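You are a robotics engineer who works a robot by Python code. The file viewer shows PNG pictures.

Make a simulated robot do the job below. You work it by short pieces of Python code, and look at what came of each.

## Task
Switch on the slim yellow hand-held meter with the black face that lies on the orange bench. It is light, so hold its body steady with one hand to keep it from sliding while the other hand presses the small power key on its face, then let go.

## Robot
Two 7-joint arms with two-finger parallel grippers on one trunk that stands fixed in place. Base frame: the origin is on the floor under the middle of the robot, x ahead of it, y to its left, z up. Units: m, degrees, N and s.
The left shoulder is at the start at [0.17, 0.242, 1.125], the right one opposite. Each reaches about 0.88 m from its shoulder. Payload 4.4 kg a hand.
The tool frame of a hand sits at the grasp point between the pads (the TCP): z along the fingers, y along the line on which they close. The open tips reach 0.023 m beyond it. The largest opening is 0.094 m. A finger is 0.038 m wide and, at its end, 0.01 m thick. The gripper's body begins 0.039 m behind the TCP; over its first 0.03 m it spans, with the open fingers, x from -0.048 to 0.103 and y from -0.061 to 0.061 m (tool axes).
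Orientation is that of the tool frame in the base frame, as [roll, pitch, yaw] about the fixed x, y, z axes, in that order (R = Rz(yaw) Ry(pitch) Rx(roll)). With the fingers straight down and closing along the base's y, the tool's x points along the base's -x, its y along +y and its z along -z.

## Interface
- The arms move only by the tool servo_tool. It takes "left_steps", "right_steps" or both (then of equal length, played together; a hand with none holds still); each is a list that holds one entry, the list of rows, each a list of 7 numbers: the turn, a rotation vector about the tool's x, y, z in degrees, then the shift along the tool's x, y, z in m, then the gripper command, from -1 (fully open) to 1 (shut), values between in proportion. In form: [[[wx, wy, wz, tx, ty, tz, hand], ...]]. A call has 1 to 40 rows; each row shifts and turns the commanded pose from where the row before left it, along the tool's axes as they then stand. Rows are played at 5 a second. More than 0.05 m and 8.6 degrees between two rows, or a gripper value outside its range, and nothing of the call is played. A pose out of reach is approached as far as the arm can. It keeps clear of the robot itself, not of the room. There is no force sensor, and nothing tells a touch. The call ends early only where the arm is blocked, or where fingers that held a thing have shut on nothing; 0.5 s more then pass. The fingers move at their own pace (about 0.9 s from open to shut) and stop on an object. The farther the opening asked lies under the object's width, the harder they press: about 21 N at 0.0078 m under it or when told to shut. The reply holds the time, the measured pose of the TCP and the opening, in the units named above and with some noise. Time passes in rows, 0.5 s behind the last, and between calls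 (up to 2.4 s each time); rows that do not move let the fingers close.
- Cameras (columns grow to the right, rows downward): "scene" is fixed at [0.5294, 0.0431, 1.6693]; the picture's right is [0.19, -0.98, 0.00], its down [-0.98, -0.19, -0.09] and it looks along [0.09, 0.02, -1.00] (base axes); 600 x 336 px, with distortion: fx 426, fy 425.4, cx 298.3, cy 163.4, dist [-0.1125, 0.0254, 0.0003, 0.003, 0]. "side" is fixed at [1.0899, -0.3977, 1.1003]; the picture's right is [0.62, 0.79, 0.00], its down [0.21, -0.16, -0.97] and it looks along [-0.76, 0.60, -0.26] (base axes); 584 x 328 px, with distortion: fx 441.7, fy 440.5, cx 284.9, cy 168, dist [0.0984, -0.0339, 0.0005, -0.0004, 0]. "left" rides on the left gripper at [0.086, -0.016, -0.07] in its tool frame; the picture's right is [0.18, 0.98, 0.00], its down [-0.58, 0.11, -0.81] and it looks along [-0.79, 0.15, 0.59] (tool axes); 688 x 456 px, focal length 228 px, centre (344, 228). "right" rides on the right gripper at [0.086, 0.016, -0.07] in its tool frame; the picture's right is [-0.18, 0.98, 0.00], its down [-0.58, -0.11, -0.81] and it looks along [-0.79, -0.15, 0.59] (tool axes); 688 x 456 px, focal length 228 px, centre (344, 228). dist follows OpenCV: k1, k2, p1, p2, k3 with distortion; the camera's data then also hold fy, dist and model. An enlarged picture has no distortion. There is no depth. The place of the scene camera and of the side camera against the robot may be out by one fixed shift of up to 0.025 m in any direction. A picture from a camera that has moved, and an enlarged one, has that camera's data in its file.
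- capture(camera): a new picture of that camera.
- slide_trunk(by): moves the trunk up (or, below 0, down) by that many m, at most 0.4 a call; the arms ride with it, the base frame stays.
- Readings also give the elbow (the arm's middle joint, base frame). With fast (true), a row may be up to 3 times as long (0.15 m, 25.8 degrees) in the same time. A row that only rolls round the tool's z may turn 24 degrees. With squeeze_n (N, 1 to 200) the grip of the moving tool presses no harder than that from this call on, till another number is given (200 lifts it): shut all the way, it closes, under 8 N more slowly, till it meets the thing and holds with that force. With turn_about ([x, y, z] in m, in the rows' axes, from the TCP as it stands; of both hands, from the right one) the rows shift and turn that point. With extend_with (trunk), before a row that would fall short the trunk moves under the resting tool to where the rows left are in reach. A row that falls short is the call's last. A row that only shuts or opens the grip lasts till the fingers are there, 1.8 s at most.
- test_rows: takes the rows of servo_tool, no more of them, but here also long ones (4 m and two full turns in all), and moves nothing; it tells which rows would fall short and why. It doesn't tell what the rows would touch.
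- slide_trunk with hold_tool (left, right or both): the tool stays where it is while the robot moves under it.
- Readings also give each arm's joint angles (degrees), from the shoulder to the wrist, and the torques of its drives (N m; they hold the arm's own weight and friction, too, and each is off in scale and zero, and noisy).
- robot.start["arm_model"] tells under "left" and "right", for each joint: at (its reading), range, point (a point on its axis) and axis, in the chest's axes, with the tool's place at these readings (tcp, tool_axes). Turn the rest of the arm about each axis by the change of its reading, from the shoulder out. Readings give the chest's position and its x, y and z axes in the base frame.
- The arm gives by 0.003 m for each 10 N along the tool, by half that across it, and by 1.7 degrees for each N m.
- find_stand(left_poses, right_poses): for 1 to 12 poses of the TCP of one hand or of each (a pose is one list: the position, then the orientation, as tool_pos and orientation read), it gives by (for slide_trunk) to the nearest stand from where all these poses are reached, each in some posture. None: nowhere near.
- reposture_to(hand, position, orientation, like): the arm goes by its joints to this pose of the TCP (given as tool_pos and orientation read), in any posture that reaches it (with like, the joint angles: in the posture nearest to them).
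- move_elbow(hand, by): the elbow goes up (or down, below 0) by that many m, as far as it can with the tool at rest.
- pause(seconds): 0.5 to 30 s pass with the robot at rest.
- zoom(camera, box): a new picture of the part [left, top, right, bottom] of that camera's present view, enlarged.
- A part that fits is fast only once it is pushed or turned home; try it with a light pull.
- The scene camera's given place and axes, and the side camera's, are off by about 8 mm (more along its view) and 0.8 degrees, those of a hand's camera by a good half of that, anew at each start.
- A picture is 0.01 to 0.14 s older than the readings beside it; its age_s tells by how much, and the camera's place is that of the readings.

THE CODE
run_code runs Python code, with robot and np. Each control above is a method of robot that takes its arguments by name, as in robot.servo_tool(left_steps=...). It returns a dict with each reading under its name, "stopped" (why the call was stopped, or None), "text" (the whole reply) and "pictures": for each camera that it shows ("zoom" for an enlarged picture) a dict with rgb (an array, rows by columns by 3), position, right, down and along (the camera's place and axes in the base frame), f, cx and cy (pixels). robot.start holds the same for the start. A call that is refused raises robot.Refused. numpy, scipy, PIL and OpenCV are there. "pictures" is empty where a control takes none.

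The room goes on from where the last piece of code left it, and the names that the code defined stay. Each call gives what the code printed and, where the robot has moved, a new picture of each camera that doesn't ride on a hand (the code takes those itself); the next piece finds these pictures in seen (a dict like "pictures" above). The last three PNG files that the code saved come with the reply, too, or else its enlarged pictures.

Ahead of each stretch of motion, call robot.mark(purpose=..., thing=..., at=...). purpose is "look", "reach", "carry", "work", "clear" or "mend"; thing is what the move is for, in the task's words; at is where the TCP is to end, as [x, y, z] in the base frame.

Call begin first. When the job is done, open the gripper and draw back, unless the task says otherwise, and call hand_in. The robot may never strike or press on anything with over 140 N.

Request:
begin()

```text
The code runs in /workdir/runs/start0.
time_s: 0.0
left_tool_pos: [0.532, 0.3456, 1.0356]
left_orientation: [-180.0, -0.1, 180.0]
left_finger_gap: 0.0939
left_joint angles: [51.3, 86.8, -11.5, 125.9, 96.5, -103.1, 52.4]
left_joint torques: [9.49, 10.69, 7.55, -1.06, -0.1, 0.06, 0.04]
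left_elbow: [0.3029, 0.5923, 1.1117]
right_tool_pos: [0.4418, -0.1232, 1.0926]
right_orientation: [-179.9, 0.0, -179.9]
right_finger_gap: 0.0939
right_joint angles: [97.9, 60.6, -42.6, 139.7, 109.1, -106.3, 103.5]
right_joint torques: [21.95, 4.19, 5.6, -2.27, -0.16, -0.03, -0.1]
right_elbow: [0.4927, -0.4532, 1.1479]
trunk travel left (down, up): [-0.14, 0.248]
chest position: [0.1326, 0.0017, 1.133]
chest axes: [[0.9184, 0.0, -0.3957], [0.0, 1.0, 0.0], [0.3957, 0.0, 0.9184]]
at 0 s; pictures: scene, side
```

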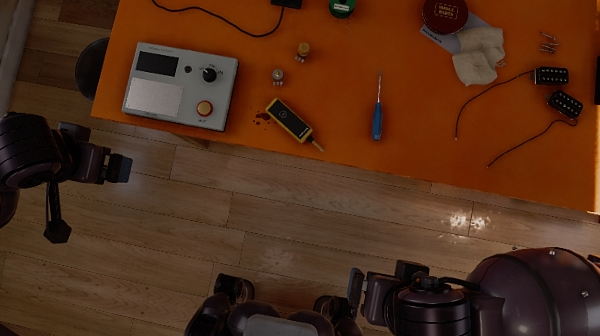

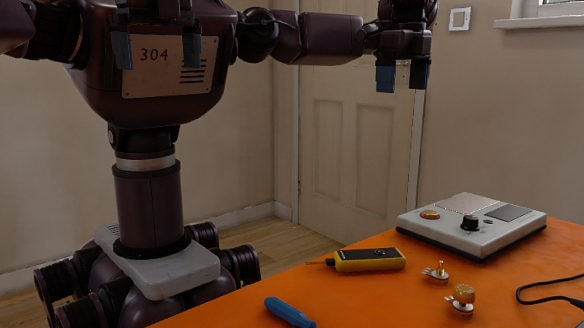

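```python
from PIL import Image
print(robot.start.keys())
for k,v in robot.start['pictures'].items(): print(k,{a:b for a,b in v.items() if a!='rgb'})
print(robot.start['arm_model'])
z1=robot.zoom(camera='scene',box=[250,85,340,160])['pictures']['zoom']
z2=robot.zoom(camera='side',box=[300,230,420,290])['pictures']['zoom']
for z in (z1,z2): print(z['rgb'].shape,{a:b for a,b in z.items() if a!='rgb'})
```

```text
dict_keys(['stopped', 'text', 'time_s', 'left_tool_pos', 'left_orientation', 'left_finger_gap', 'left_joint angles', 'left_joint torques', 'left_elbow', 'right_tool_pos', 'right_orientation', 'right_finger_gap', 'right_joint angles', 'right_joint torques', 'right_elbow', 'trunk travel left (down, up)', 'chest position', 'chest axes', 'pictures', 'arm_model'])
scene {'position': array([0.5294, 0.0431, 1.6693]), 'right': array([ 0.1858, -0.9826,  0.    ]), 'down': array([-0.9789, -0.1851, -0.087 ]), 'along': array([ 0.0855,  0.0162, -0.9962]), 'f': 426.0, 'cx': 298.3, 'cy': 163.4, 'fy': 425.4, 'dist': array([-0.1125,  0.0254,  0.0003,  0.003 ,  0.    ]), 'model': 'radial', 'age_s': 0.067}
right {'position': array([ 0.3557, -0.1074,  1.1613]), 'right': array([0.1848, 0.9828, 0.0017]), 'down': array([ 0.5812, -0.1106,  0.8062]), 'along': array([ 0.7926, -0.1481, -0.5916]), 'f': 228.1, 'cx': 344.0, 'cy': 228.0, 'age_s': 0.088}
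left {'position': array([0.4488, 0.3307, 1.1076]), 'right': array([-0.1852,  0.9827, -0.0013]), 'down': array([0.581 , 0.1107, 0.8064]), 'along': array([ 0.7925,  0.1486, -0.5915]), 'f': 228.1, 'cx': 344.0, 'cy': 228.0, 'age_s': 0.082}
side {'position': array([ 1.0899, -0.3977,  1.1003]), 'right': array([0.6165, 0.7873, 0.    ]), 'down': array([ 0.2059, -0.1612, -0.9652]), 'along': array([-0.76  ,  0.5951, -0.2615]), 'f': 441.7, 'cx': 284.9, 'cy': 168.0, 'fy': 440.5, 'dist': array([ 0.0984, -0.0339,  0.0005, -0.0004,  0.    ]), 'model': 'radial', 'age_s': 0.065}
{'left': {'at': [51.26, 86.85, -11.55, 125.92, 96.49, -103.09, 52.42], 'range': [[-66.0, 170.0], [-23.0, 147.0], [-147.0, 147.0], [2.0, 144.0], [-164.0, 164.0], [-115.0, 115.0], [-172.0, 172.0]], 'point': [[0.02, 0.1708, 0.0], [0.037, 0.2424, 0.0078], [0.0675, 0.3502, 0.0156], [0.1626, 0.5936, 0.0527], [0.2341, 0.5281, 0.1146], [0.3413, 0.3467, 0.2187], [0.3631, 0.3467, 0.1682]], 'axis': [[0.0, -0.9553, -0.2955], [0.6258, -0.2305, 0.7452], [-0.2712, -0.96, -0.0693], [0.5913, -0.1093, -0.799], [-0.456, 0.7718, -0.4431], [-0.7278, -0.61, -0.3135], [-0.3957, 0.0, 0.9184]], 'slides': [False, False, False, False, False, False, False], 'tcp': [0.4054, 0.3467, 0.0699], 'tool_axes': [[-0.9184, -0.0001, -0.3957], [-0.0001, 1.0, -0.0001], [0.3957, 0.0, -0.9184]]}, 'right': {'at': [97.89, 60.56, -42.59, 139.73, 109.1, -106.26, 103.54], 'range': [[-66.0, 170.0], [-23.0, 147.0], [-147.0, 147.0], [2.0, 144.0], [-164.0, 164.0], [-115.0, 115.0], [-172.0, 172.0]], 'point': [[0.02, -0.1708, 0.0], [0.0416, -0.2374, 0.0237], [0.1225, -0.3078, 0.0572], [0.3226, -0.4497, 0.1548], [0.311, -0.3423, 0.1943], [0.2364, -0.1229, 0.2338], [0.2581, -0.1229, 0.1833]], 'axis': [[0.0, -0.9553, 0.2955], [0.1374, -0.2927, -0.9463], [0.7201, -0.6265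, 0.2983], [-0.5937, -0.3337, 0.7322], [-0.3173, 0.9333, 0.1681], [0.893, 0.2345, 0.3841], [0.3951, -0.0003, -0.9186]], 'slides': [False, False, False, False, False, False, False], 'tcp': [0.3004, -0.123, 0.085], 'tool_axes': [[-0.9186, -0.0003, -0.3951], [-0.0002, 1.0, -0.0004], [0.3951, -0.0003, -0.9186]]}}
(332, 600, 3) {'position': array([0.5294, 0.0431, 1.6693]), 'right': array([ 0.1858, -0.9826,  0.    ]), 'down': array([-0.9789, -0.1851, -0.087 ]), 'along': array([ 0.0855,  0.0162, -0.9962]), 'f': 1868.7, 'cx': 314.9, 'cy': 346.6, 'age_s': 0.067}
(327, 584, 3) {'position': array([ 1.0899, -0.3977,  1.1003]), 'right': array([0.6165, 0.7873, 0.    ]), 'down': array([ 0.2059, -0.1612, -0.9652]), 'along': array([-0.76  ,  0.5951, -0.2615]), 'f': 2172.1, 'cx': -73.8, 'cy': -286.0, 'age_s': 0.065}
at 0 s; pictures: 002_zoom.png, 003_zoom.png
```

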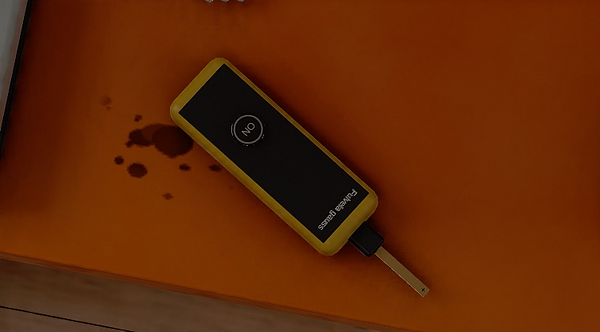

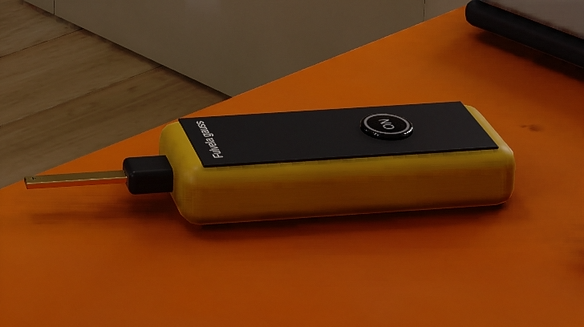

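```python
import cv2
def ray(p,u,v):
    if 'dist' in p and p.get('dist') is not None:
        K=np.array([[p['f'],0,p['cx']],[0,p.get('fy',p['f']),p['cy']],[0,0,1]])
        x,y=cv2.undistortPoints(np.array([[[u,v]]],float),K,np.array(p['dist']))[0,0]
    else:
        x=(u-p['cx'])/p['f']; y=(v-p['cy'])/p.get('fy',p['f'])
    d=np.array(p['right'])*x+np.array(p['down'])*y+np.array(p['along'])
    return np.array(p['position']),d/np.linalg.norm(d)
def tri(rs):
    A=np.zeros((3,3));b=np.zeros(3)
    for o,d in rs:
        M=np.eye(3)-np.outer(d,d);A+=M;b+=M@o
    X=np.linalg.solve(A,b)
    return X,[float(np.linalg.norm(np.cross(X-o,d))) for o,d in rs]
def onz(r,z):
    o,d=r; return o+d*(z-o[2])/d[2]
def proj(p,X):
    v=np.array(X)-p['position']
    return np.array([p['cx']+p['f']*(v@p['right'])/(v@p['along']),p['cy']+p.get('fy',p['f'])*(v@p['down'])/(v@p['along'])])
np.set_printoptions(precision=4,suppress=True)
for n,a,b in [('key',(247,129),(386.5,124)),('probe',(425,293),(25,181)),('c1',(224.5,63.5),(499,148)),('c2',(179,113),(461,101.5)),('c3',(324,242),(178,119)),('c4',(369,193),(204,165))]:
    print(n,tri([ray(z1,*a),ray(z2,*b)]))
L=robot.capture(camera='left')['pictures']['left'];R=robot.capture(camera='right')['pictures']['right']
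Image.fromarray(L['rgb']).save('l.png');Image.fromarray(R['rgb']).save('r.png')
S=robot.start['pictures']['scene']
Image.fromarray(S['rgb']).resize((1200,672),Image.LANCZOS).save('s.png')
```

```text
key (array([0.6942, 0.1031, 0.8006]), [0.006770142171589557, 0.006770142171589433])
probe (array([0.6354, 0.0055, 0.7877]), [0.00692757192678155, 0.006927571926781563])
c1 (array([0.7236, 0.1201, 0.7988]), [0.00631020274246738, 0.006310202742467702])
c2 (array([0.6961, 0.1365, 0.7993]), [0.006428191273887062, 0.00642819127388697])
c3 (array([0.6488, 0.0572, 0.7984]), [0.006808636104243815, 0.006808636104244071])
c4 (array([0.6758, 0.041 , 0.7984]), [0.006409281835011639, 0.006409281835011613])
at 0 s; pictures: l.png, r.png, s.png
```

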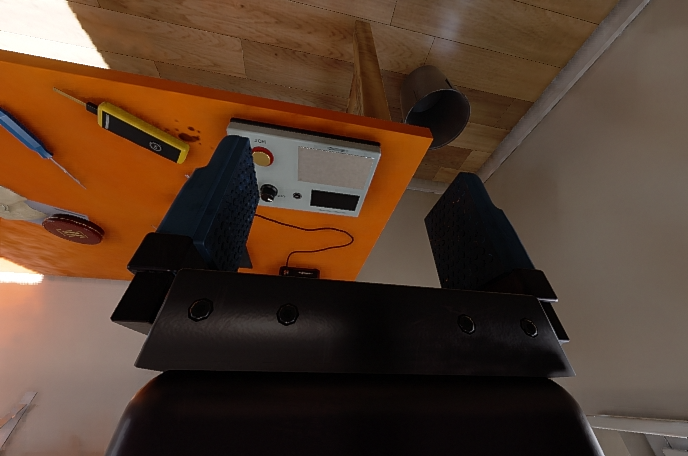

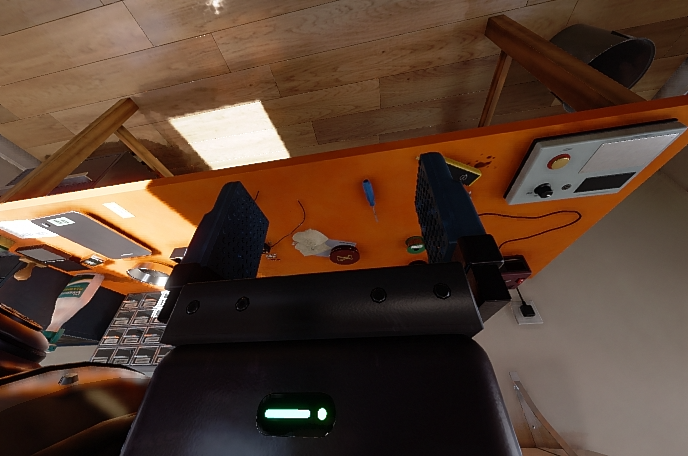

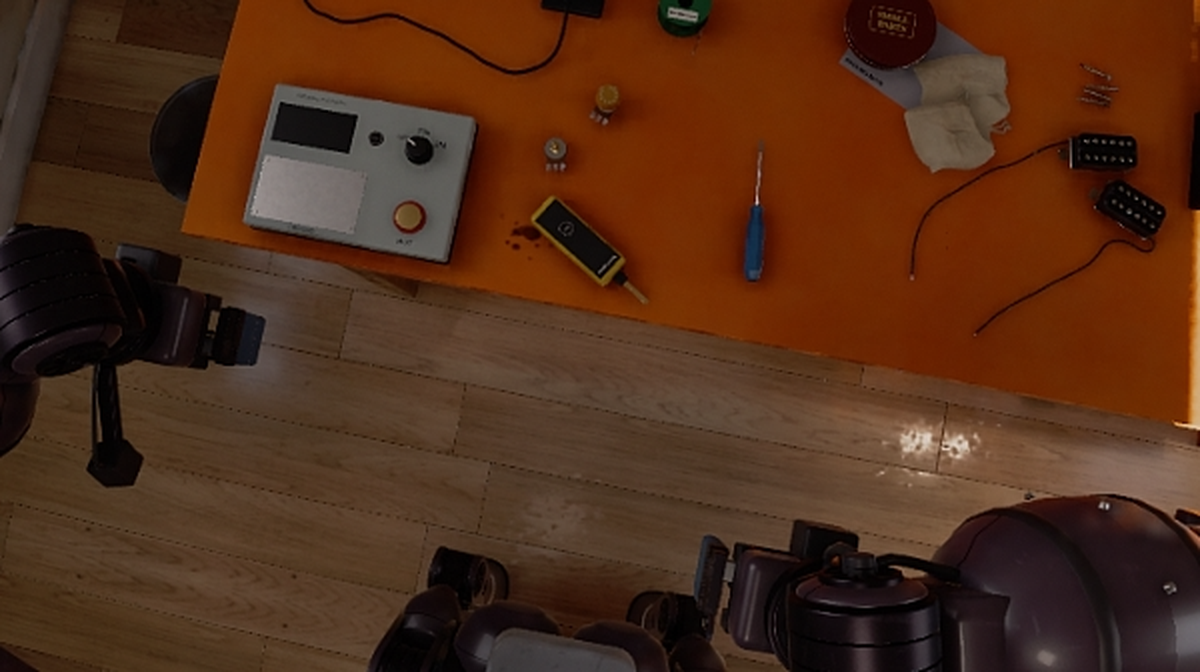

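```python
z3=robot.zoom(camera='left',box=[45,70,205,176])['pictures']['zoom']
z4=robot.zoom(camera='side',box=[320,0,500,101])['pictures']['zoom']
z5=robot.zoom(camera='side',box=[60,0,240,101])['pictures']['zoom']
def sv(p,n,g=0.7,s=1):
    a=(255*(p['rgb']/255.)**g).astype(np.uint8)
    im=Image.fromarray(a)
    if s!=1: im=im.resize((int(im.width*s),int(im.height*s)),Image.LANCZOS)
    im.save(n)
sv(z3,'a.png');sv(z4,'b.png',0.6,2);sv(z5,'c.png',0.6,2)
```

```text
at 0 s; pictures: a.png, b.png, c.png
```

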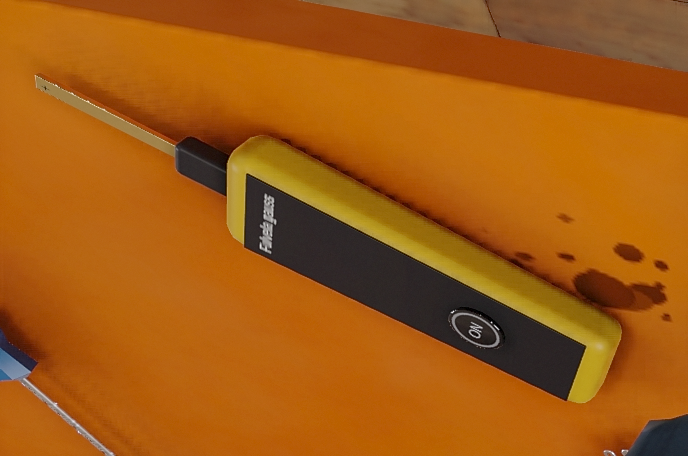

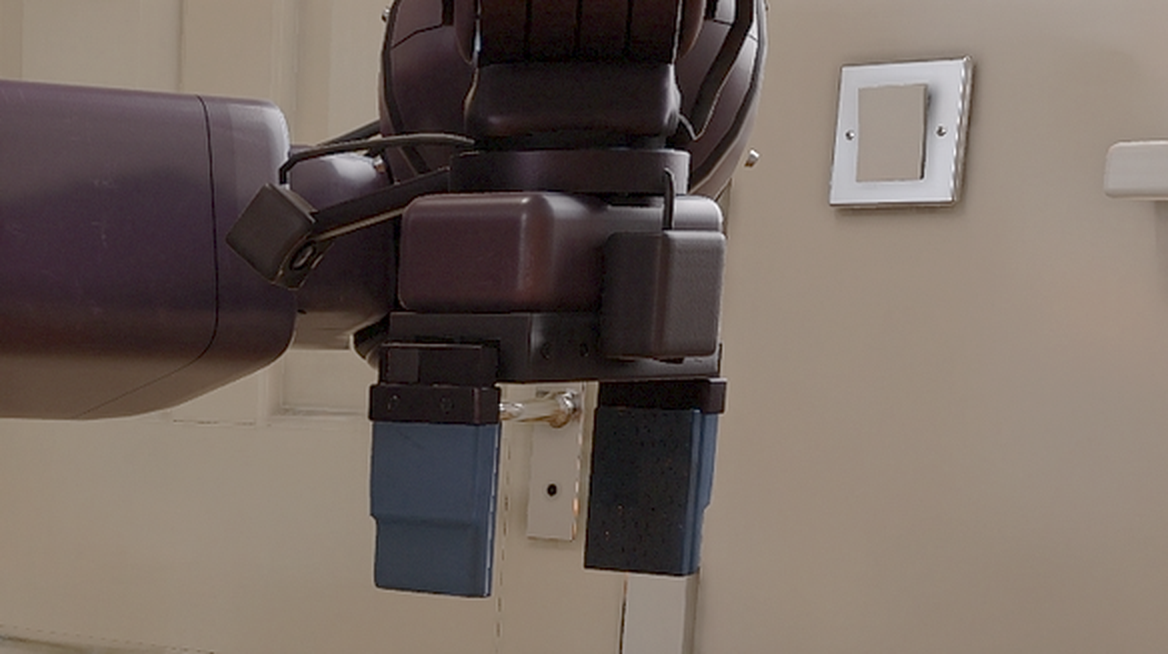

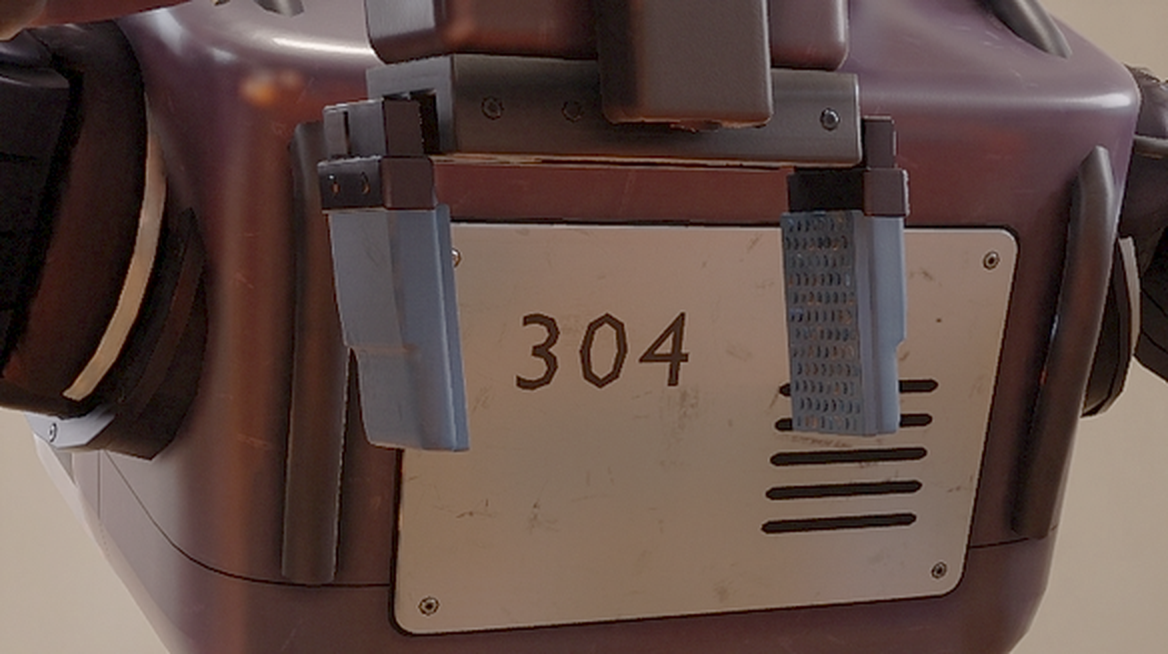

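```python
obs={'key':((247,129),(386.5,124),(475.5,329.5)),'probe':((425,293),(25,181),(35,82)),'c1':((224.5,63.5),(499,148),(567,401)),'c2':((179,113),(461,101.5),(586.5,346)),'c3':((324,242),(178,119),(246,173.5)),'c4':((369,193),(204,165),(244,247))}
for n,(a,b,c) in obs.items():
    print(n,tri([ray(z1,*a),ray(z2,*b),ray(z3,*c)]), tri([ray(z1,*a),ray(z3,*c)]))
from scipy.spatial.transform import Rotation as Ro
def pose(r,h): return np.array(r[h+'_tool_pos']),Ro.from_euler('xyz',r[h+'_orientation'],degrees=True).as_matrix()
for h,z in (('left',z4),('right',z5)):
    p,Rm=pose(robot.start,h)
    for sx in(-1,1):
        for sy in (-1,1):
            print(h,sx,sy,2*proj(z,p+Rm@[sx*.019,sy*.047,.023]))
z6=robot.zoom(camera='side',box=[325,225,425,281])['pictures']['zoom']
z7=robot.zoom(camera='scene',box=[70,135,170,191])['pictures']['zoom']
z8=robot.zoom(camera='scene',box=[320,258,440,325])['pictures']['zoom']
sv(z6,'a.png',0.6,2);sv(z7,'b.png',0.6,2);sv(z8,'c.png',0.6,2)
```

```text
key (array([0.6962, 0.0981, 0.8077]), [0.009258016477680892, 0.007602536979203088, 0.005883955168665407]) (array([0.6919, 0.104 , 0.8224]), [0.0036124316831527346, 0.0036124316831527624])
probe (array([0.6386, 0.0015, 0.7957]), [0.009625592659742992, 0.00791841765615924, 0.006343460613463821]) (array([0.6351, 0.0109, 0.812 ]), [0.0019142988063370373, 0.0019142988063368207])
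c1 (array([0.7254, 0.1151, 0.8056]), [0.008655014060042383, 0.007193637242872724, 0.005553485601613869]) (array([0.7209, 0.1201, 0.8191]), [0.0036357217137180414, 0.0036357217137181043])
c2 (array([0.6981, 0.1314, 0.806 ]), [0.008782777486201477, 0.007205305153802909, 0.005490408890431897]) (array([0.694 , 0.1363, 0.82  ]), [0.003642962967704358, 0.0036429629677045897])
c3 (array([0.6513, 0.053 , 0.8055]), [0.009141869520400922, 0.007618785311867063, 0.0057461635956513385]) (array([0.648 , 0.0605, 0.8205]), [0.00264525967192628, 0.0026452596719263328])
c4 (array([0.6782, 0.037 , 0.8055]), [0.008760902191998632, 0.007349930437982425, 0.005765117108686297]) (array([0.6743, 0.0443, 0.8198]), [0.0025640894234007423, 0.002564089423400568])
left -1 -1 [518.6678 612.3332]
left -1 1 [709.0711 593.2027]
left 1 -1 [417.5173 601.9276]
left 1 1 [608.0953 584.0145]
right -1 -1 [476.7557 449.4833]
right -1 1 [870.2988 438.0598]
right 1 -1 [415.7687 442.9734]
right 1 1 [798.0882 432.5334]
at 0 s; pictures: a.png, b.png, c.png
```

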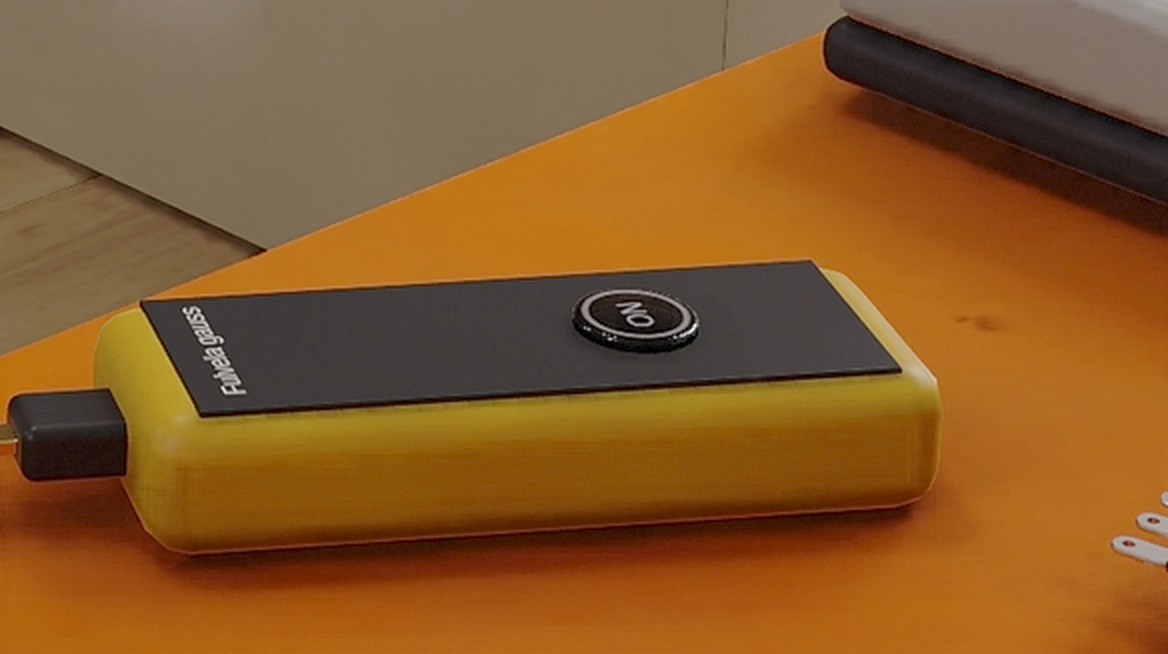

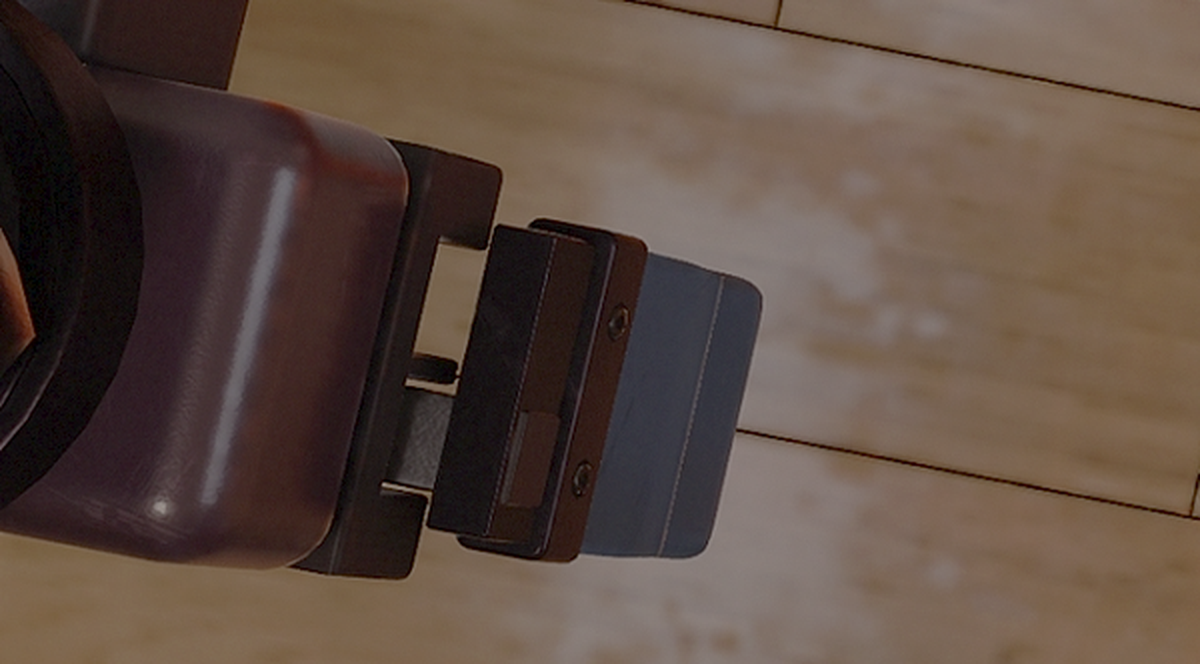

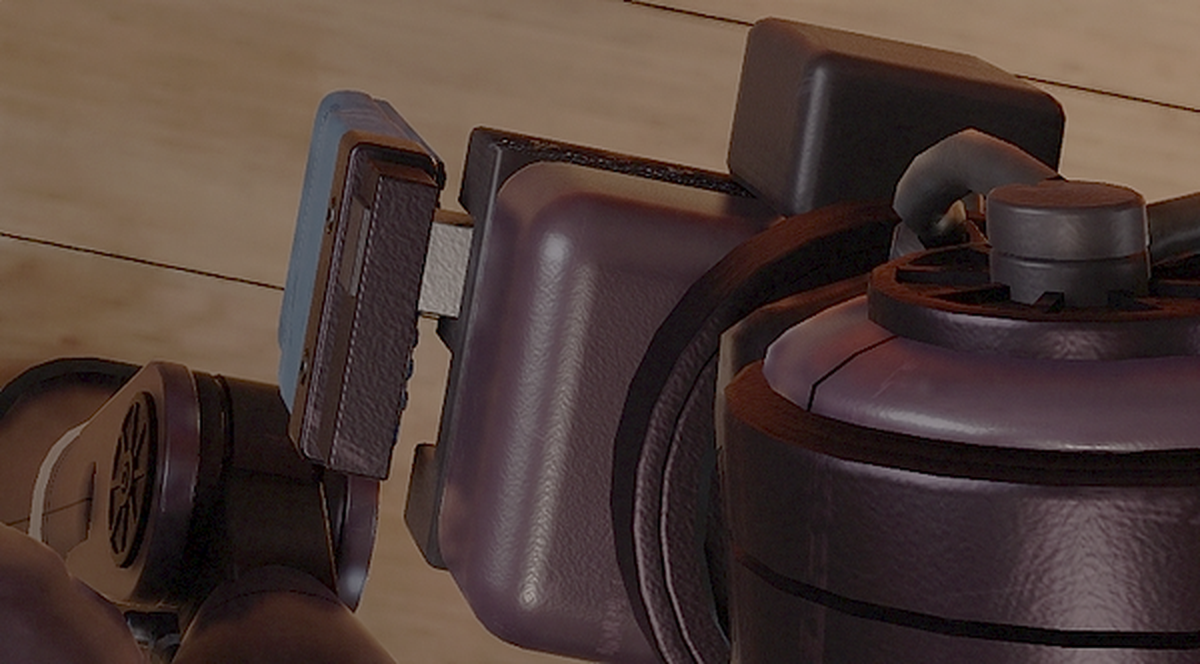

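```python
z9=robot.zoom(camera='scene',box=[110,25,400,187])['pictures']['zoom']
z10=robot.zoom(camera='side',box=[330,185,584,328])['pictures']['zoom']
z11=robot.zoom(camera='right',box=[440,90,688,254])['pictures']['zoom']
sv(z9,'a.png',0.7,2);sv(z10,'b.png',0.7,2);sv(z11,'c.png',0.7,2)
```

```text
at 0 s; pictures: a.png, b.png, c.png
```

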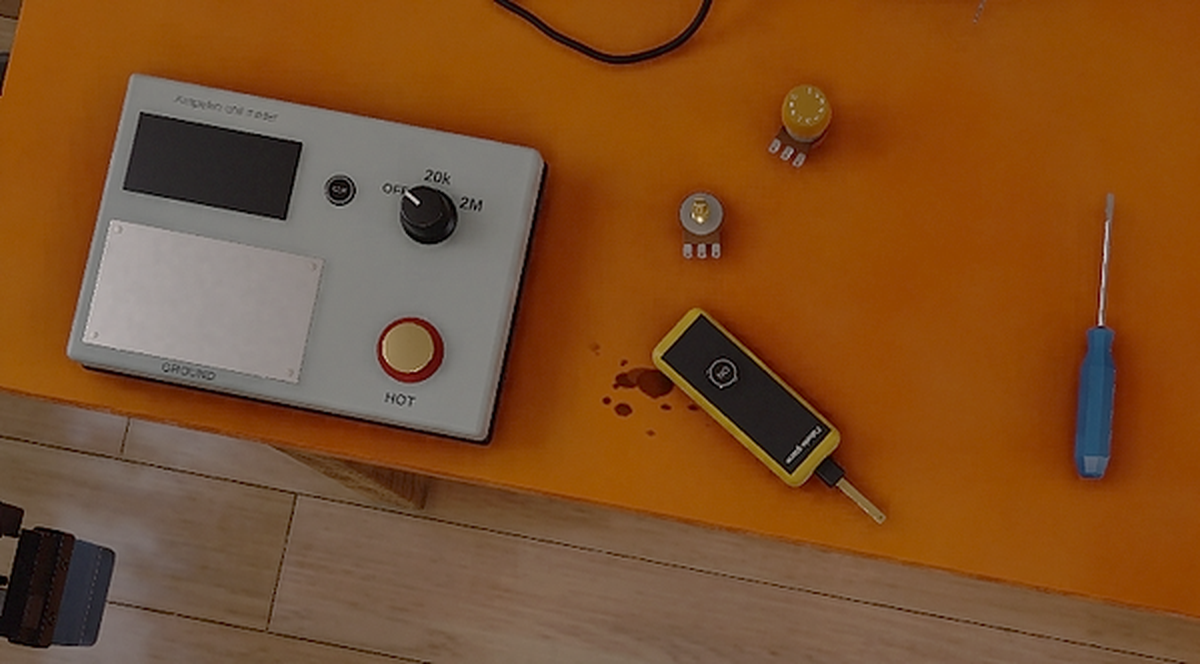

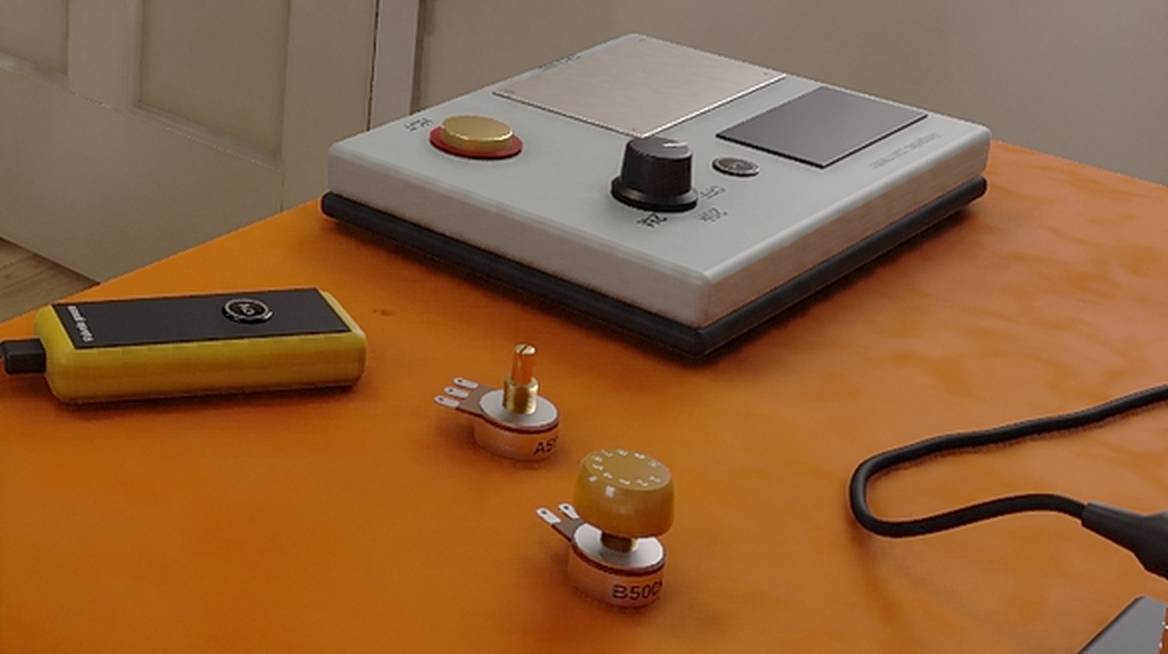

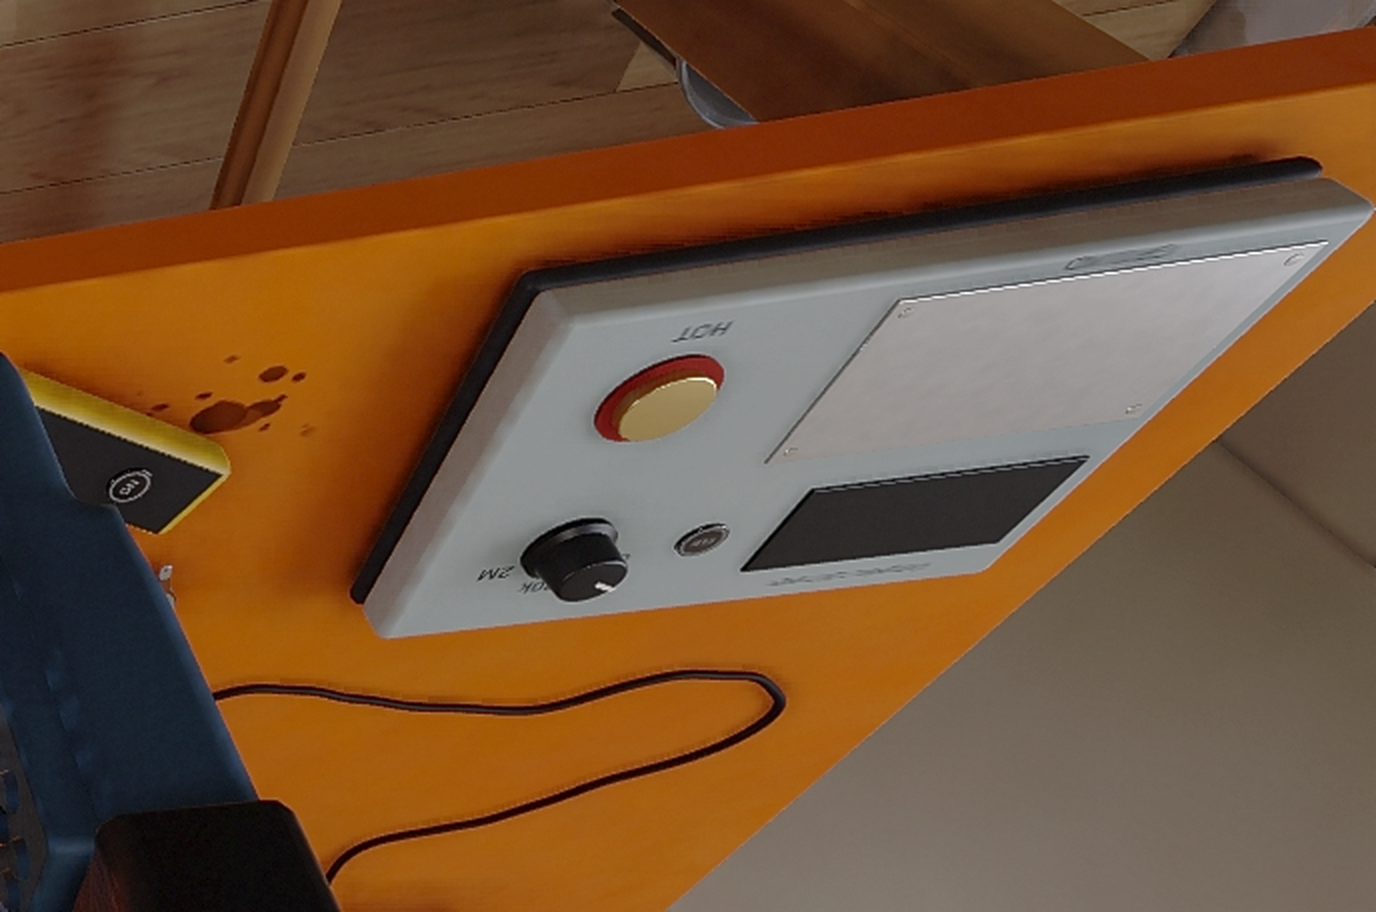

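```python
z12=robot.zoom(camera='left',box=[190,100,400,239])['pictures']['zoom']
z13=robot.zoom(camera='left',box=[170,100,530,339])['pictures']['zoom']
z14=robot.zoom(camera='right',box=[160,100,520,339])['pictures']['zoom']
sv(z12,'a.png',0.7,2);sv(z13,'b.png',0.55,2);sv(z14,'c.png',0.55,2)
```

```text
at 0 s; pictures: a.png, b.png, c.png
```

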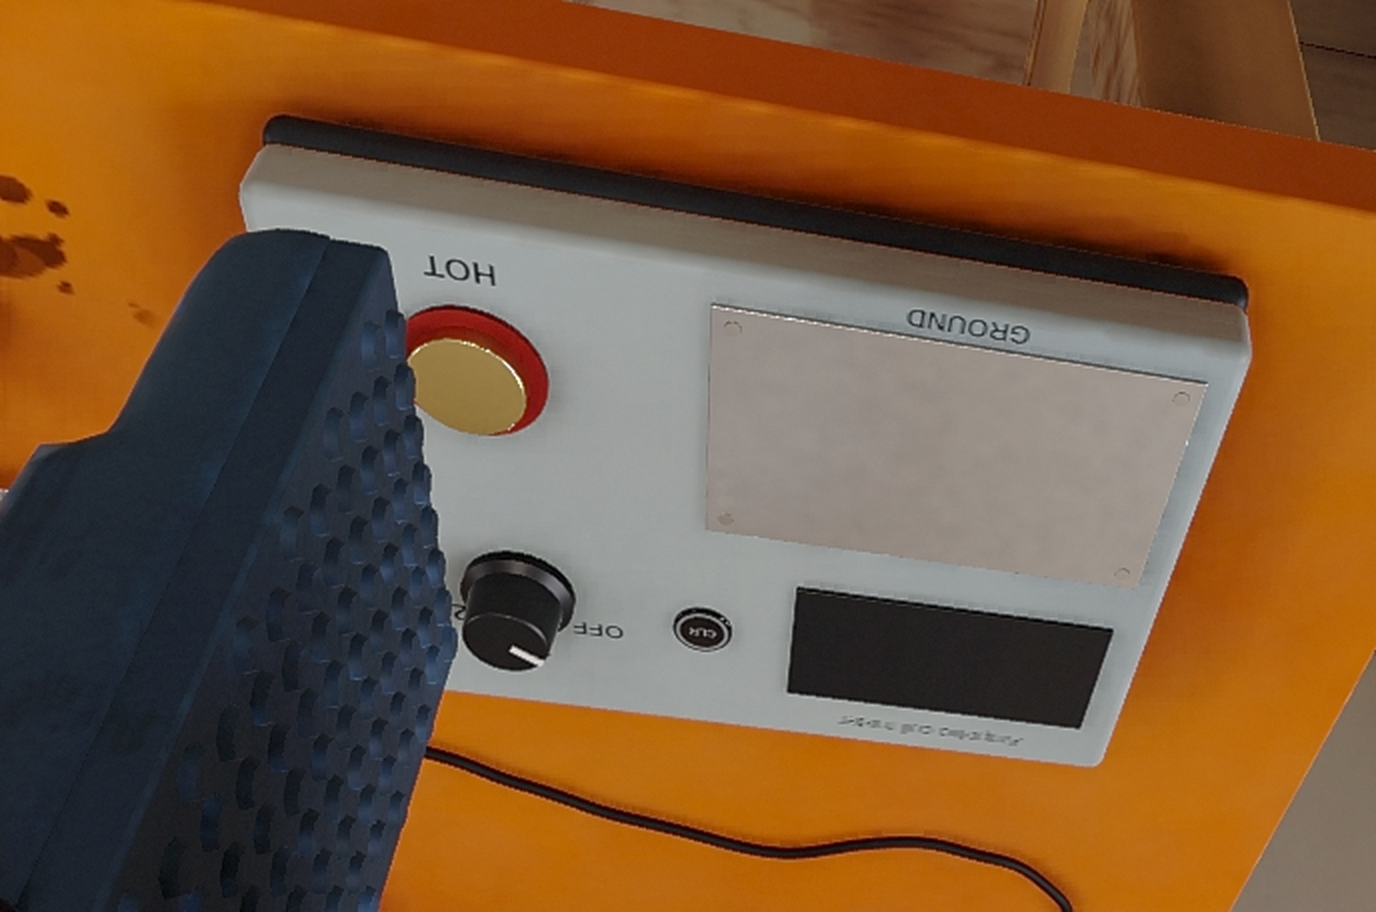

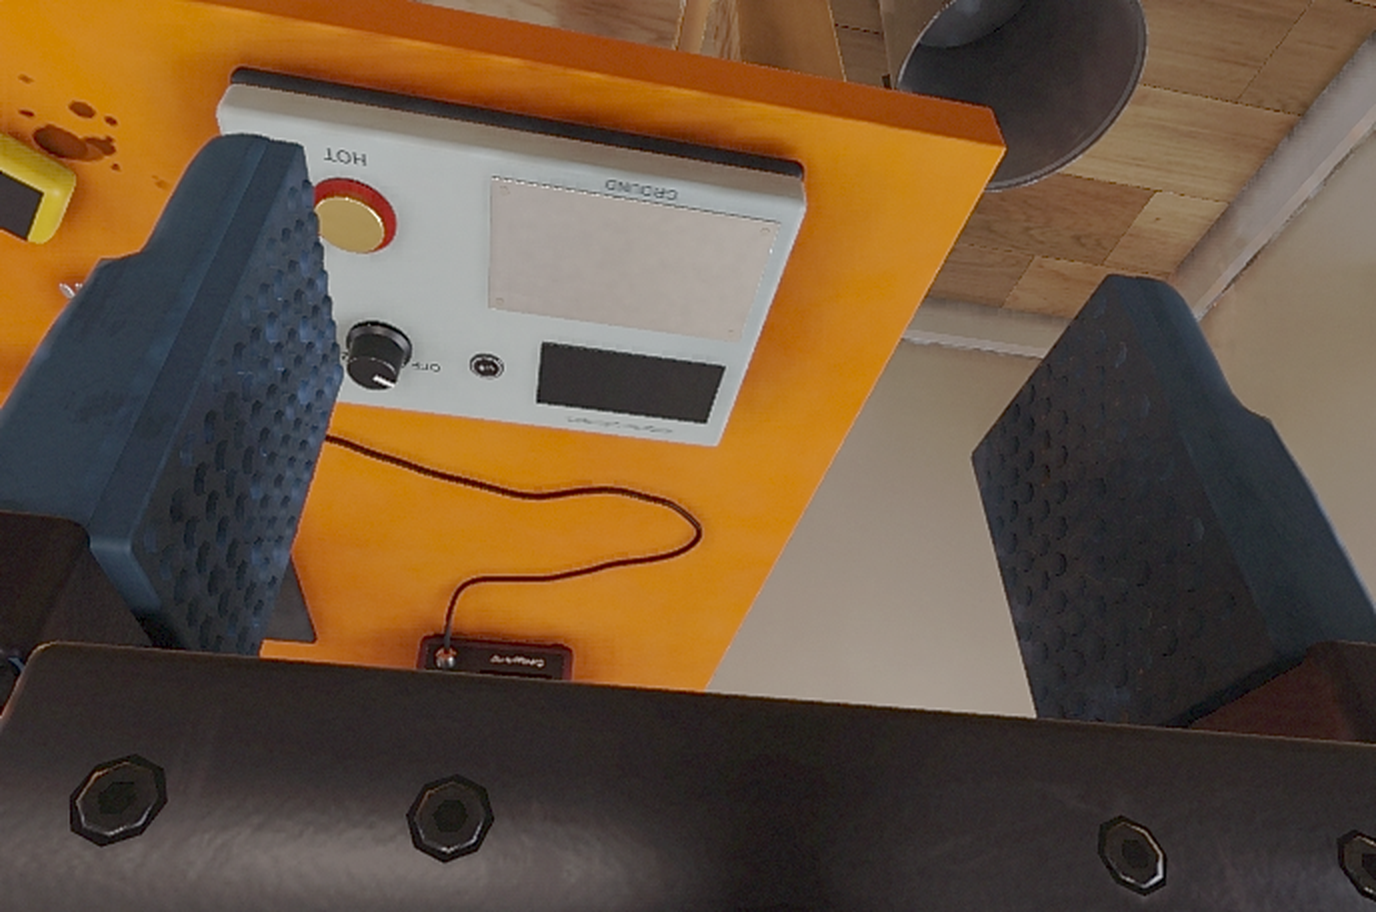

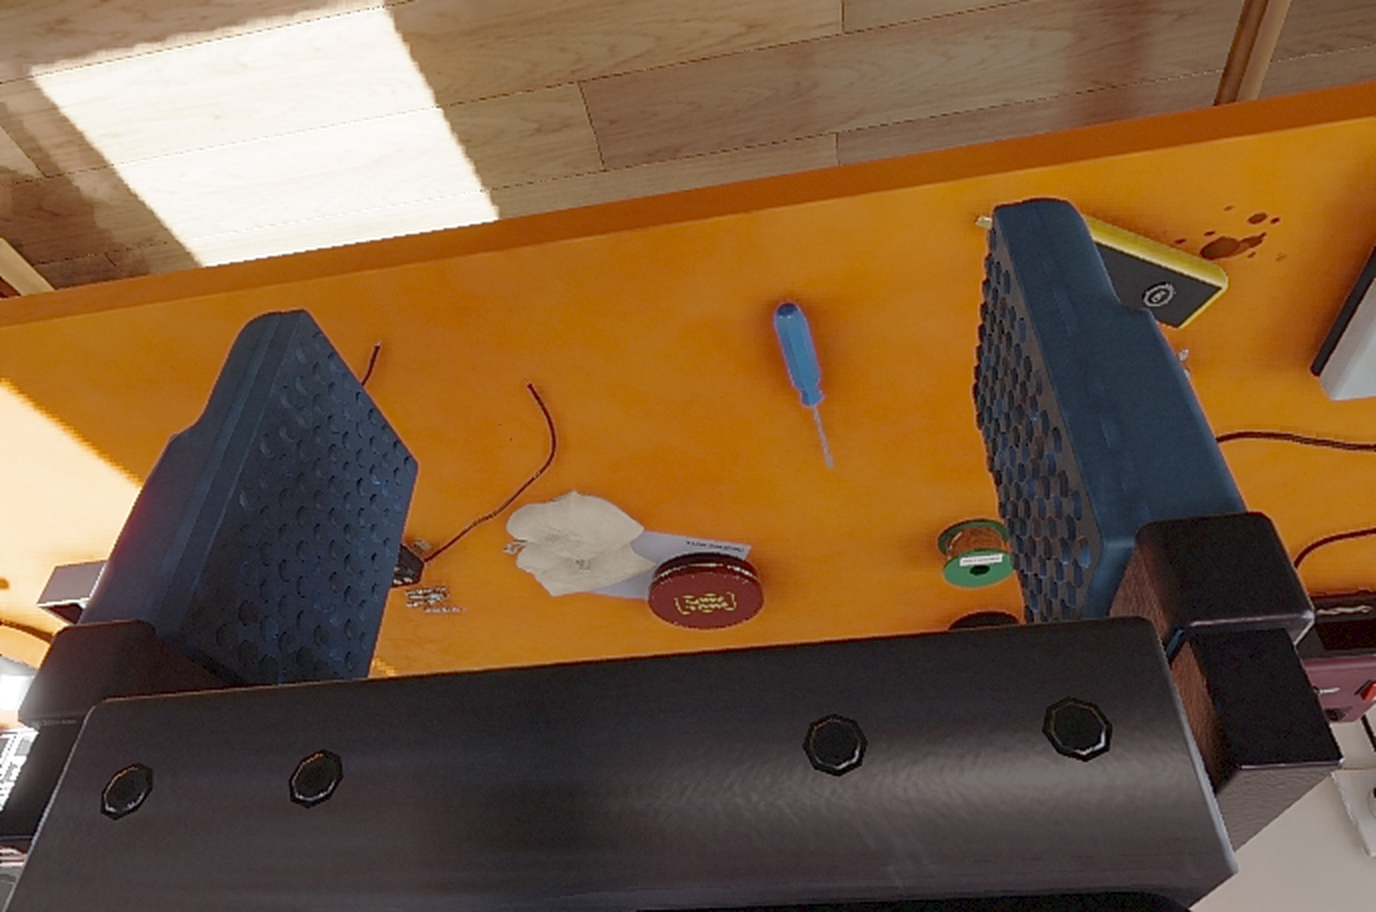

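```python
from scipy.optimize import least_squares
O=[] # (cam, pic, name or 3D point, uv, sigma px)
def add(cam,p,s,d,sig=1.5):
    for n,uv in d.items(): O.append((cam,p,n,(np.array(uv,float)+0.5)/s-0.5,sig))
add('scene',z1,1,{n:v[0] for n,v in obs.items()});add('side',z2,1,{n:v[1] for n,v in obs.items()});add('left',z3,1,{n:v[2] for n,v in obs.items()})
add('scene',z1,1,{'s1':(137,170),'s2':(119,160),'s3':(167.5,196),'s4':(184,167),'s5':(138,118),'s6':(106,101)})
add('left',z3,1,{'s1':(628,252),'s2':(661,265.5),'s3':(565,217.5),'s4':(566.5,257),'s5':(667,317)})
add('side',z6,2,{'s6':(988,324),'key':(636,314),'c1':(902,371),'c2':(811,260),'c3':(140,300),'c4':(200,414)})
add('scene',z9,2,{'d1':(141,113),'d2':(302,143),'d3':(286,220),'d4':(123,190),'clr':(340,190),'hot':(408,348),'p1':(110,220),'p2':(324,259),'p3':(299,384),'p4':(83,342),'pot1':(701,205),'pot2':(807,104),'knob':(425,208),'sdtip':(1111,193)},1)
add('side',z10,2,{'d1':(926,113),'d2':(825,164),'d3':(716,134),'d4':(823,86),'clr':(736,164),'hot':(476,126),'p1':(786,74),'p2':(643,136),'p3':(493,92),'p4':(641,36),'pot1':(524,348),'pot2':(626,467),'knob':(659,148)},1)
add('right',z11,2,{'d1':(997,543),'d2':(742,571),'d3':(814,491),'d4':(1089,458),'clr':(703,541),'hot':(668,409),'p2':(767,464),'p3':(902,300),'p4':(1329,241),'knob':(595,581),'key':(129,488),'c1':(158,534),'c2':(217,474),'s1':(273,373),'s2':(299,377),'s3':(232,358),'s4':(204,395),'s5':(265,427),'s6':(307,433)},1)
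add('left',z12,2,{'d1':(1080,729),'d2':(787,692),'d3':(797,588),'d4':(1113,629),'clr':(702,631),'hot':(467,386),'p1':(1139,586),'p2':(706,529),'p3':(712,305),'p4':(1207,383),'knob':(506,637),'s2':(58,208),'s5':(66,288),'s6':(144,318)},1)
add('right',z14,2,{'sdtip':(830,467)},1)
K=[] # cam,pic,hand pose,(sx,y,z) tool point, uv, sigma m
def addk(cam,p,ps,pt,uv,s=2,sig=0.0012): K.append((cam,p,ps[0]+ps[1]@np.array(pt),(np.array(uv,float)+.5)/s-.5,sig))
PL=pose(robot.start,'left');PR=pose(robot.start,'right')
am=robot.start['arm_model'];C=np.array(robot.start['chest axes']).T;cp=np.array(robot.start['chest position'])
for h in('left','right'): print(h,cp+C@am[h]['tcp'])
print([z['position'] for z in (L,z3,z12,z13)],[z['position'] for z in (R,z11,z14)])
for nm,z,ps in (('L',z13,PL),('R',z14,PR)):
    for sx in(-1,1):
        for sy in (-1,1): print(nm,sx,sy,2*proj(z,ps[0]+ps[1]@[sx*.019,sy*.047,.023]))
print(robot.capture(camera='left')['text'])
```

```text
left [0.5326 0.3484 1.0368]
right [ 0.4421 -0.1213  1.0922]
[array([0.4488, 0.3307, 1.1076]), array([0.4488, 0.3307, 1.1076]), array([0.4488, 0.3307, 1.1076]), array([0.4488, 0.3307, 1.1076])] [array([ 0.3557, -0.1074,  1.1613]), array([ 0.3557, -0.1074,  1.1613]), array([ 0.3557, -0.1074,  1.1613])]
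L -1 -1 [334.2658 351.4452]
L -1 1 [915.1468 426.3929]
L 1 -1 [296.5775 123.5725]
L 1 1 [1032.7051  245.3546]
R -1 -1 [451.6592 454.1214]
R -1 1 [1030.0205  380.9514]
R 1 -1 [333.9605 280.6993]
R 1 1 [1065.7301  162.5609]
taken
at 0 s; pictures: none, as the robot has not moved
```

```python
K=[]
def addk(cam,p,ps,pt,uv,s=2,sig=0.001): K.append((cam,p,ps,np.array(pt,float),(np.array(uv,float)+.5)/s-.5,sig))
g=.047
for pt,uv in [((1,-g,.023),(303,145)),((1,g,.023),(1106,277)),((-1,g,.023),(972,457)),((-1,-g,.023),(342,372))]: addk('left',z13,PL,pt,uv,sig=.0005)
for pt,uv in [((1,-g,.023),(303,309)),((1,g,.023),(995,206)),((-1,g,.023),(974,395)),((-1,-g,.023),(418,463))]: addk('right',z14,PR,pt,uv,sig=.0005)
for pt,uv in [((1,g,.023),(585,567)),((-1,g,.023),(685,574)),((-1,-g,.023),(491,595))]: addk('side',z4,PL,pt,uv)
for pt,uv in [((1,g,.023),(793,431)),((-1,g,.023),(866,435)),((-1,-g,.023),(469,449))]: addk('side',z5,PR,pt,uv)
addk('scene',z7,PL,(0,-.057,.023),(737,420),sig=.0015)
addk('scene',z8,PR,(0,.057,.023),(299,222),sig=.0015)
cams=['scene','side','left','right']
def corr(p,c):
    Rc=np.array([p['right'],p['down'],p['along']]).T
    R2=Rc@Ro.from_rotvec(c[:3]).as_matrix()
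    q={k:v for k,v in p.items()};q['position']=p['position']+Rc@c[3:6]
    q['right'],q['down'],q['along']=R2.T
    return q
def BA(verbose=True):
    names=sorted({o[2] for o in O}); names=[n for n in names if len({id(o[1]) for o in O if o[2]==n})>1]
    X0=np.array([tri([ray(o[1],*o[3]) for o in O if o[2]==n])[0] for n in names])
    ix={n:i for i,n in enumerate(names)}
    def res(x,lab=None):
        cs={c:x[6*i:6*i+6] for i,c in enumerate(cams)};w=x[24];sh=x[25:28];X=x[28:].reshape(-1,3);r=[];cache={}
        def cc(cam,p):
            if id(p) not in cache: cache[id(p)]=corr(p,cs[cam])
            return cache[id(p)]
        for cam,p,n,uv,sig in O:
            if n in ix:
                q=cc(cam,p);d=np.linalg.norm(X[ix[n]]-q['position'])
                s=np.hypot(sig,(0.0005 if cam in('left','right') else 0.0002)*p['f']/d)
                e=(proj(q,X[ix[n]])-uv)/s;r+=list(e)
                if lab is not None and np.linalg.norm(e)>2: print(cam,n,e)
        for cam,p,ps,pt,uv,sig in K:
            q=cc(cam,p);P=ps[0]+ps[1]@(pt*[w,1,1]);d=np.linalg.norm(P-q['position'])
            e=(proj(q,P)-uv)*d/p['f']/sig;r+=list(e)
            if lab is not None and np.linalg.norm(e)>1.5: print(cam,pt,e)
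        for c in cams:
            if c in('scene','side'):
                p=robot.start['pictures'][c];Rc=np.array([p['right'],p['down'],p['along']])
                r+=list(cs[c][:3]/np.radians(.7))+list((cs[c][3:]-Rc@sh)/[.007,.007,.012])
            else: r+=list(cs[c][:3]/np.radians(.45))+list(cs[c][3:]/.005)
        r+=[(w-.018)/.001]+list(sh/.012)
        for grp in (['c1','c2','c3','c4'],['s1','s2','s3','s4','s5','s6'],['d1','d2','d3','d4'],['p1','p2','p3','p4']):
            zz=np.array([X[ix[n],2] for n in grp]);r+=list((zz-zz.mean())/.0003)
        return np.array(r)
    x0=np.r_[np.zeros(24),.018,np.zeros(3),X0.ravel()]
    s=least_squares(res,x0,x_scale=0.01,loss='soft_l1',f_scale=2)
    res(s.x,1)
    cov=np.linalg.inv(s.jac.T@s.jac);sd=np.sqrt(np.diag(cov))
    cs={c:s.x[6*i:6*i+6] for i,c in enumerate(cams)};X=dict(zip(names,s.x[28:].reshape(-1,3)))
    if verbose:
        print('cost',s.cost,len(s.fun),'w',s.x[24])
        for c in cams: print(c,np.degrees(cs[c][:3]),cs[c][3:])
        for n in names: print(n,X[n],sd[28+3*ix[n]:31+3*ix[n]])
    return cs,X
cs,X=BA()
```

```text
right c2 [2.1583 0.4326]
cost 23.67381872660919 270 w 0.01796377185397981
scene [-0.1731  0.7487 -0.3841] [ 0.0116 -0.0059  0.0064]
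side [-0.2552  0.1672  0.4764] [ 0.0006  0.0014 -0.0111]
left [-0.2292 -0.4863 -0.1683] [-0.0039 -0.0061  0.0102]
right [ 0.122   0.4087 -0.3929] [ 0.0061 -0.0019 -0.005 ]
c1 [0.7347 0.1028 0.7989] [0.0012 0.0009 0.0012]
c2 [0.7075 0.119  0.799 ] [0.0011 0.0008 0.0011]
c3 [0.6601 0.0408 0.7992] [0.0012 0.0008 0.0011]
c4 [0.6872 0.0245 0.7991] [0.0013 0.0008 0.0011]
clr [0.7583 0.2965 0.8141] [0.0011 0.001  0.0012]
d1 [0.7783 0.4053 0.8141] [0.0011 0.0011 0.0012]
d2 [0.7789 0.3209 0.8141] [0.0011 0.001  0.0012]
d3 [0.7375 0.3206 0.8141] [0.001  0.0009 0.0011]
d4 [0.7371 0.4053 0.814 ] [0.0011 0.001  0.0012]
hot [0.6834 0.2437 0.8195] [0.001  0.0008 0.0011]
key [0.7056 0.0856 0.8009] [0.0012 0.0008 0.0012]
knob [0.753  0.2489 0.8309] [0.0011 0.0009 0.0012]
p1 [0.7201 0.4084 0.8138] [0.0011 0.001  0.001 ]
p2 [0.7212 0.2968 0.8138] [0.001  0.0009 0.001 ]
p3 [0.6557 0.2966 0.8138] [0.0009 0.0008 0.001 ]
p4 [0.6555 0.4076 0.8138] [0.001  0.0009 0.001 ]
pot1 [0.7888 0.1139 0.8107] [0.0014 0.0013 0.0016]
pot2 [0.8494 0.069  0.8143] [0.0015 0.0014 0.0018]
probe [ 0.6473 -0.0112  0.7899] [0.0013 0.0008 0.0012]
s1 [0.6799 0.1349 0.7794] [0.0012 0.0008 0.0011]
s2 [0.6831 0.1446 0.7794] [0.0011 0.0008 0.0011]
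s3 [0.6705 0.1184 0.7794] [0.0011 0.0008 0.0011]
s4 [0.6858 0.1132 0.7794] [0.0012 0.0008 0.0011]
s5 [0.7049 0.1398 0.7794] [0.0012 0.0008 0.0011]
s6 [0.7101 0.156  0.7794] [0.0011 0.0008 0.0011]
sdtip [ 0.8442 -0.0979  0.7867] [0.0025 0.0013 0.0033]
at 0 s; pictures: none, as the robot has not moved
```

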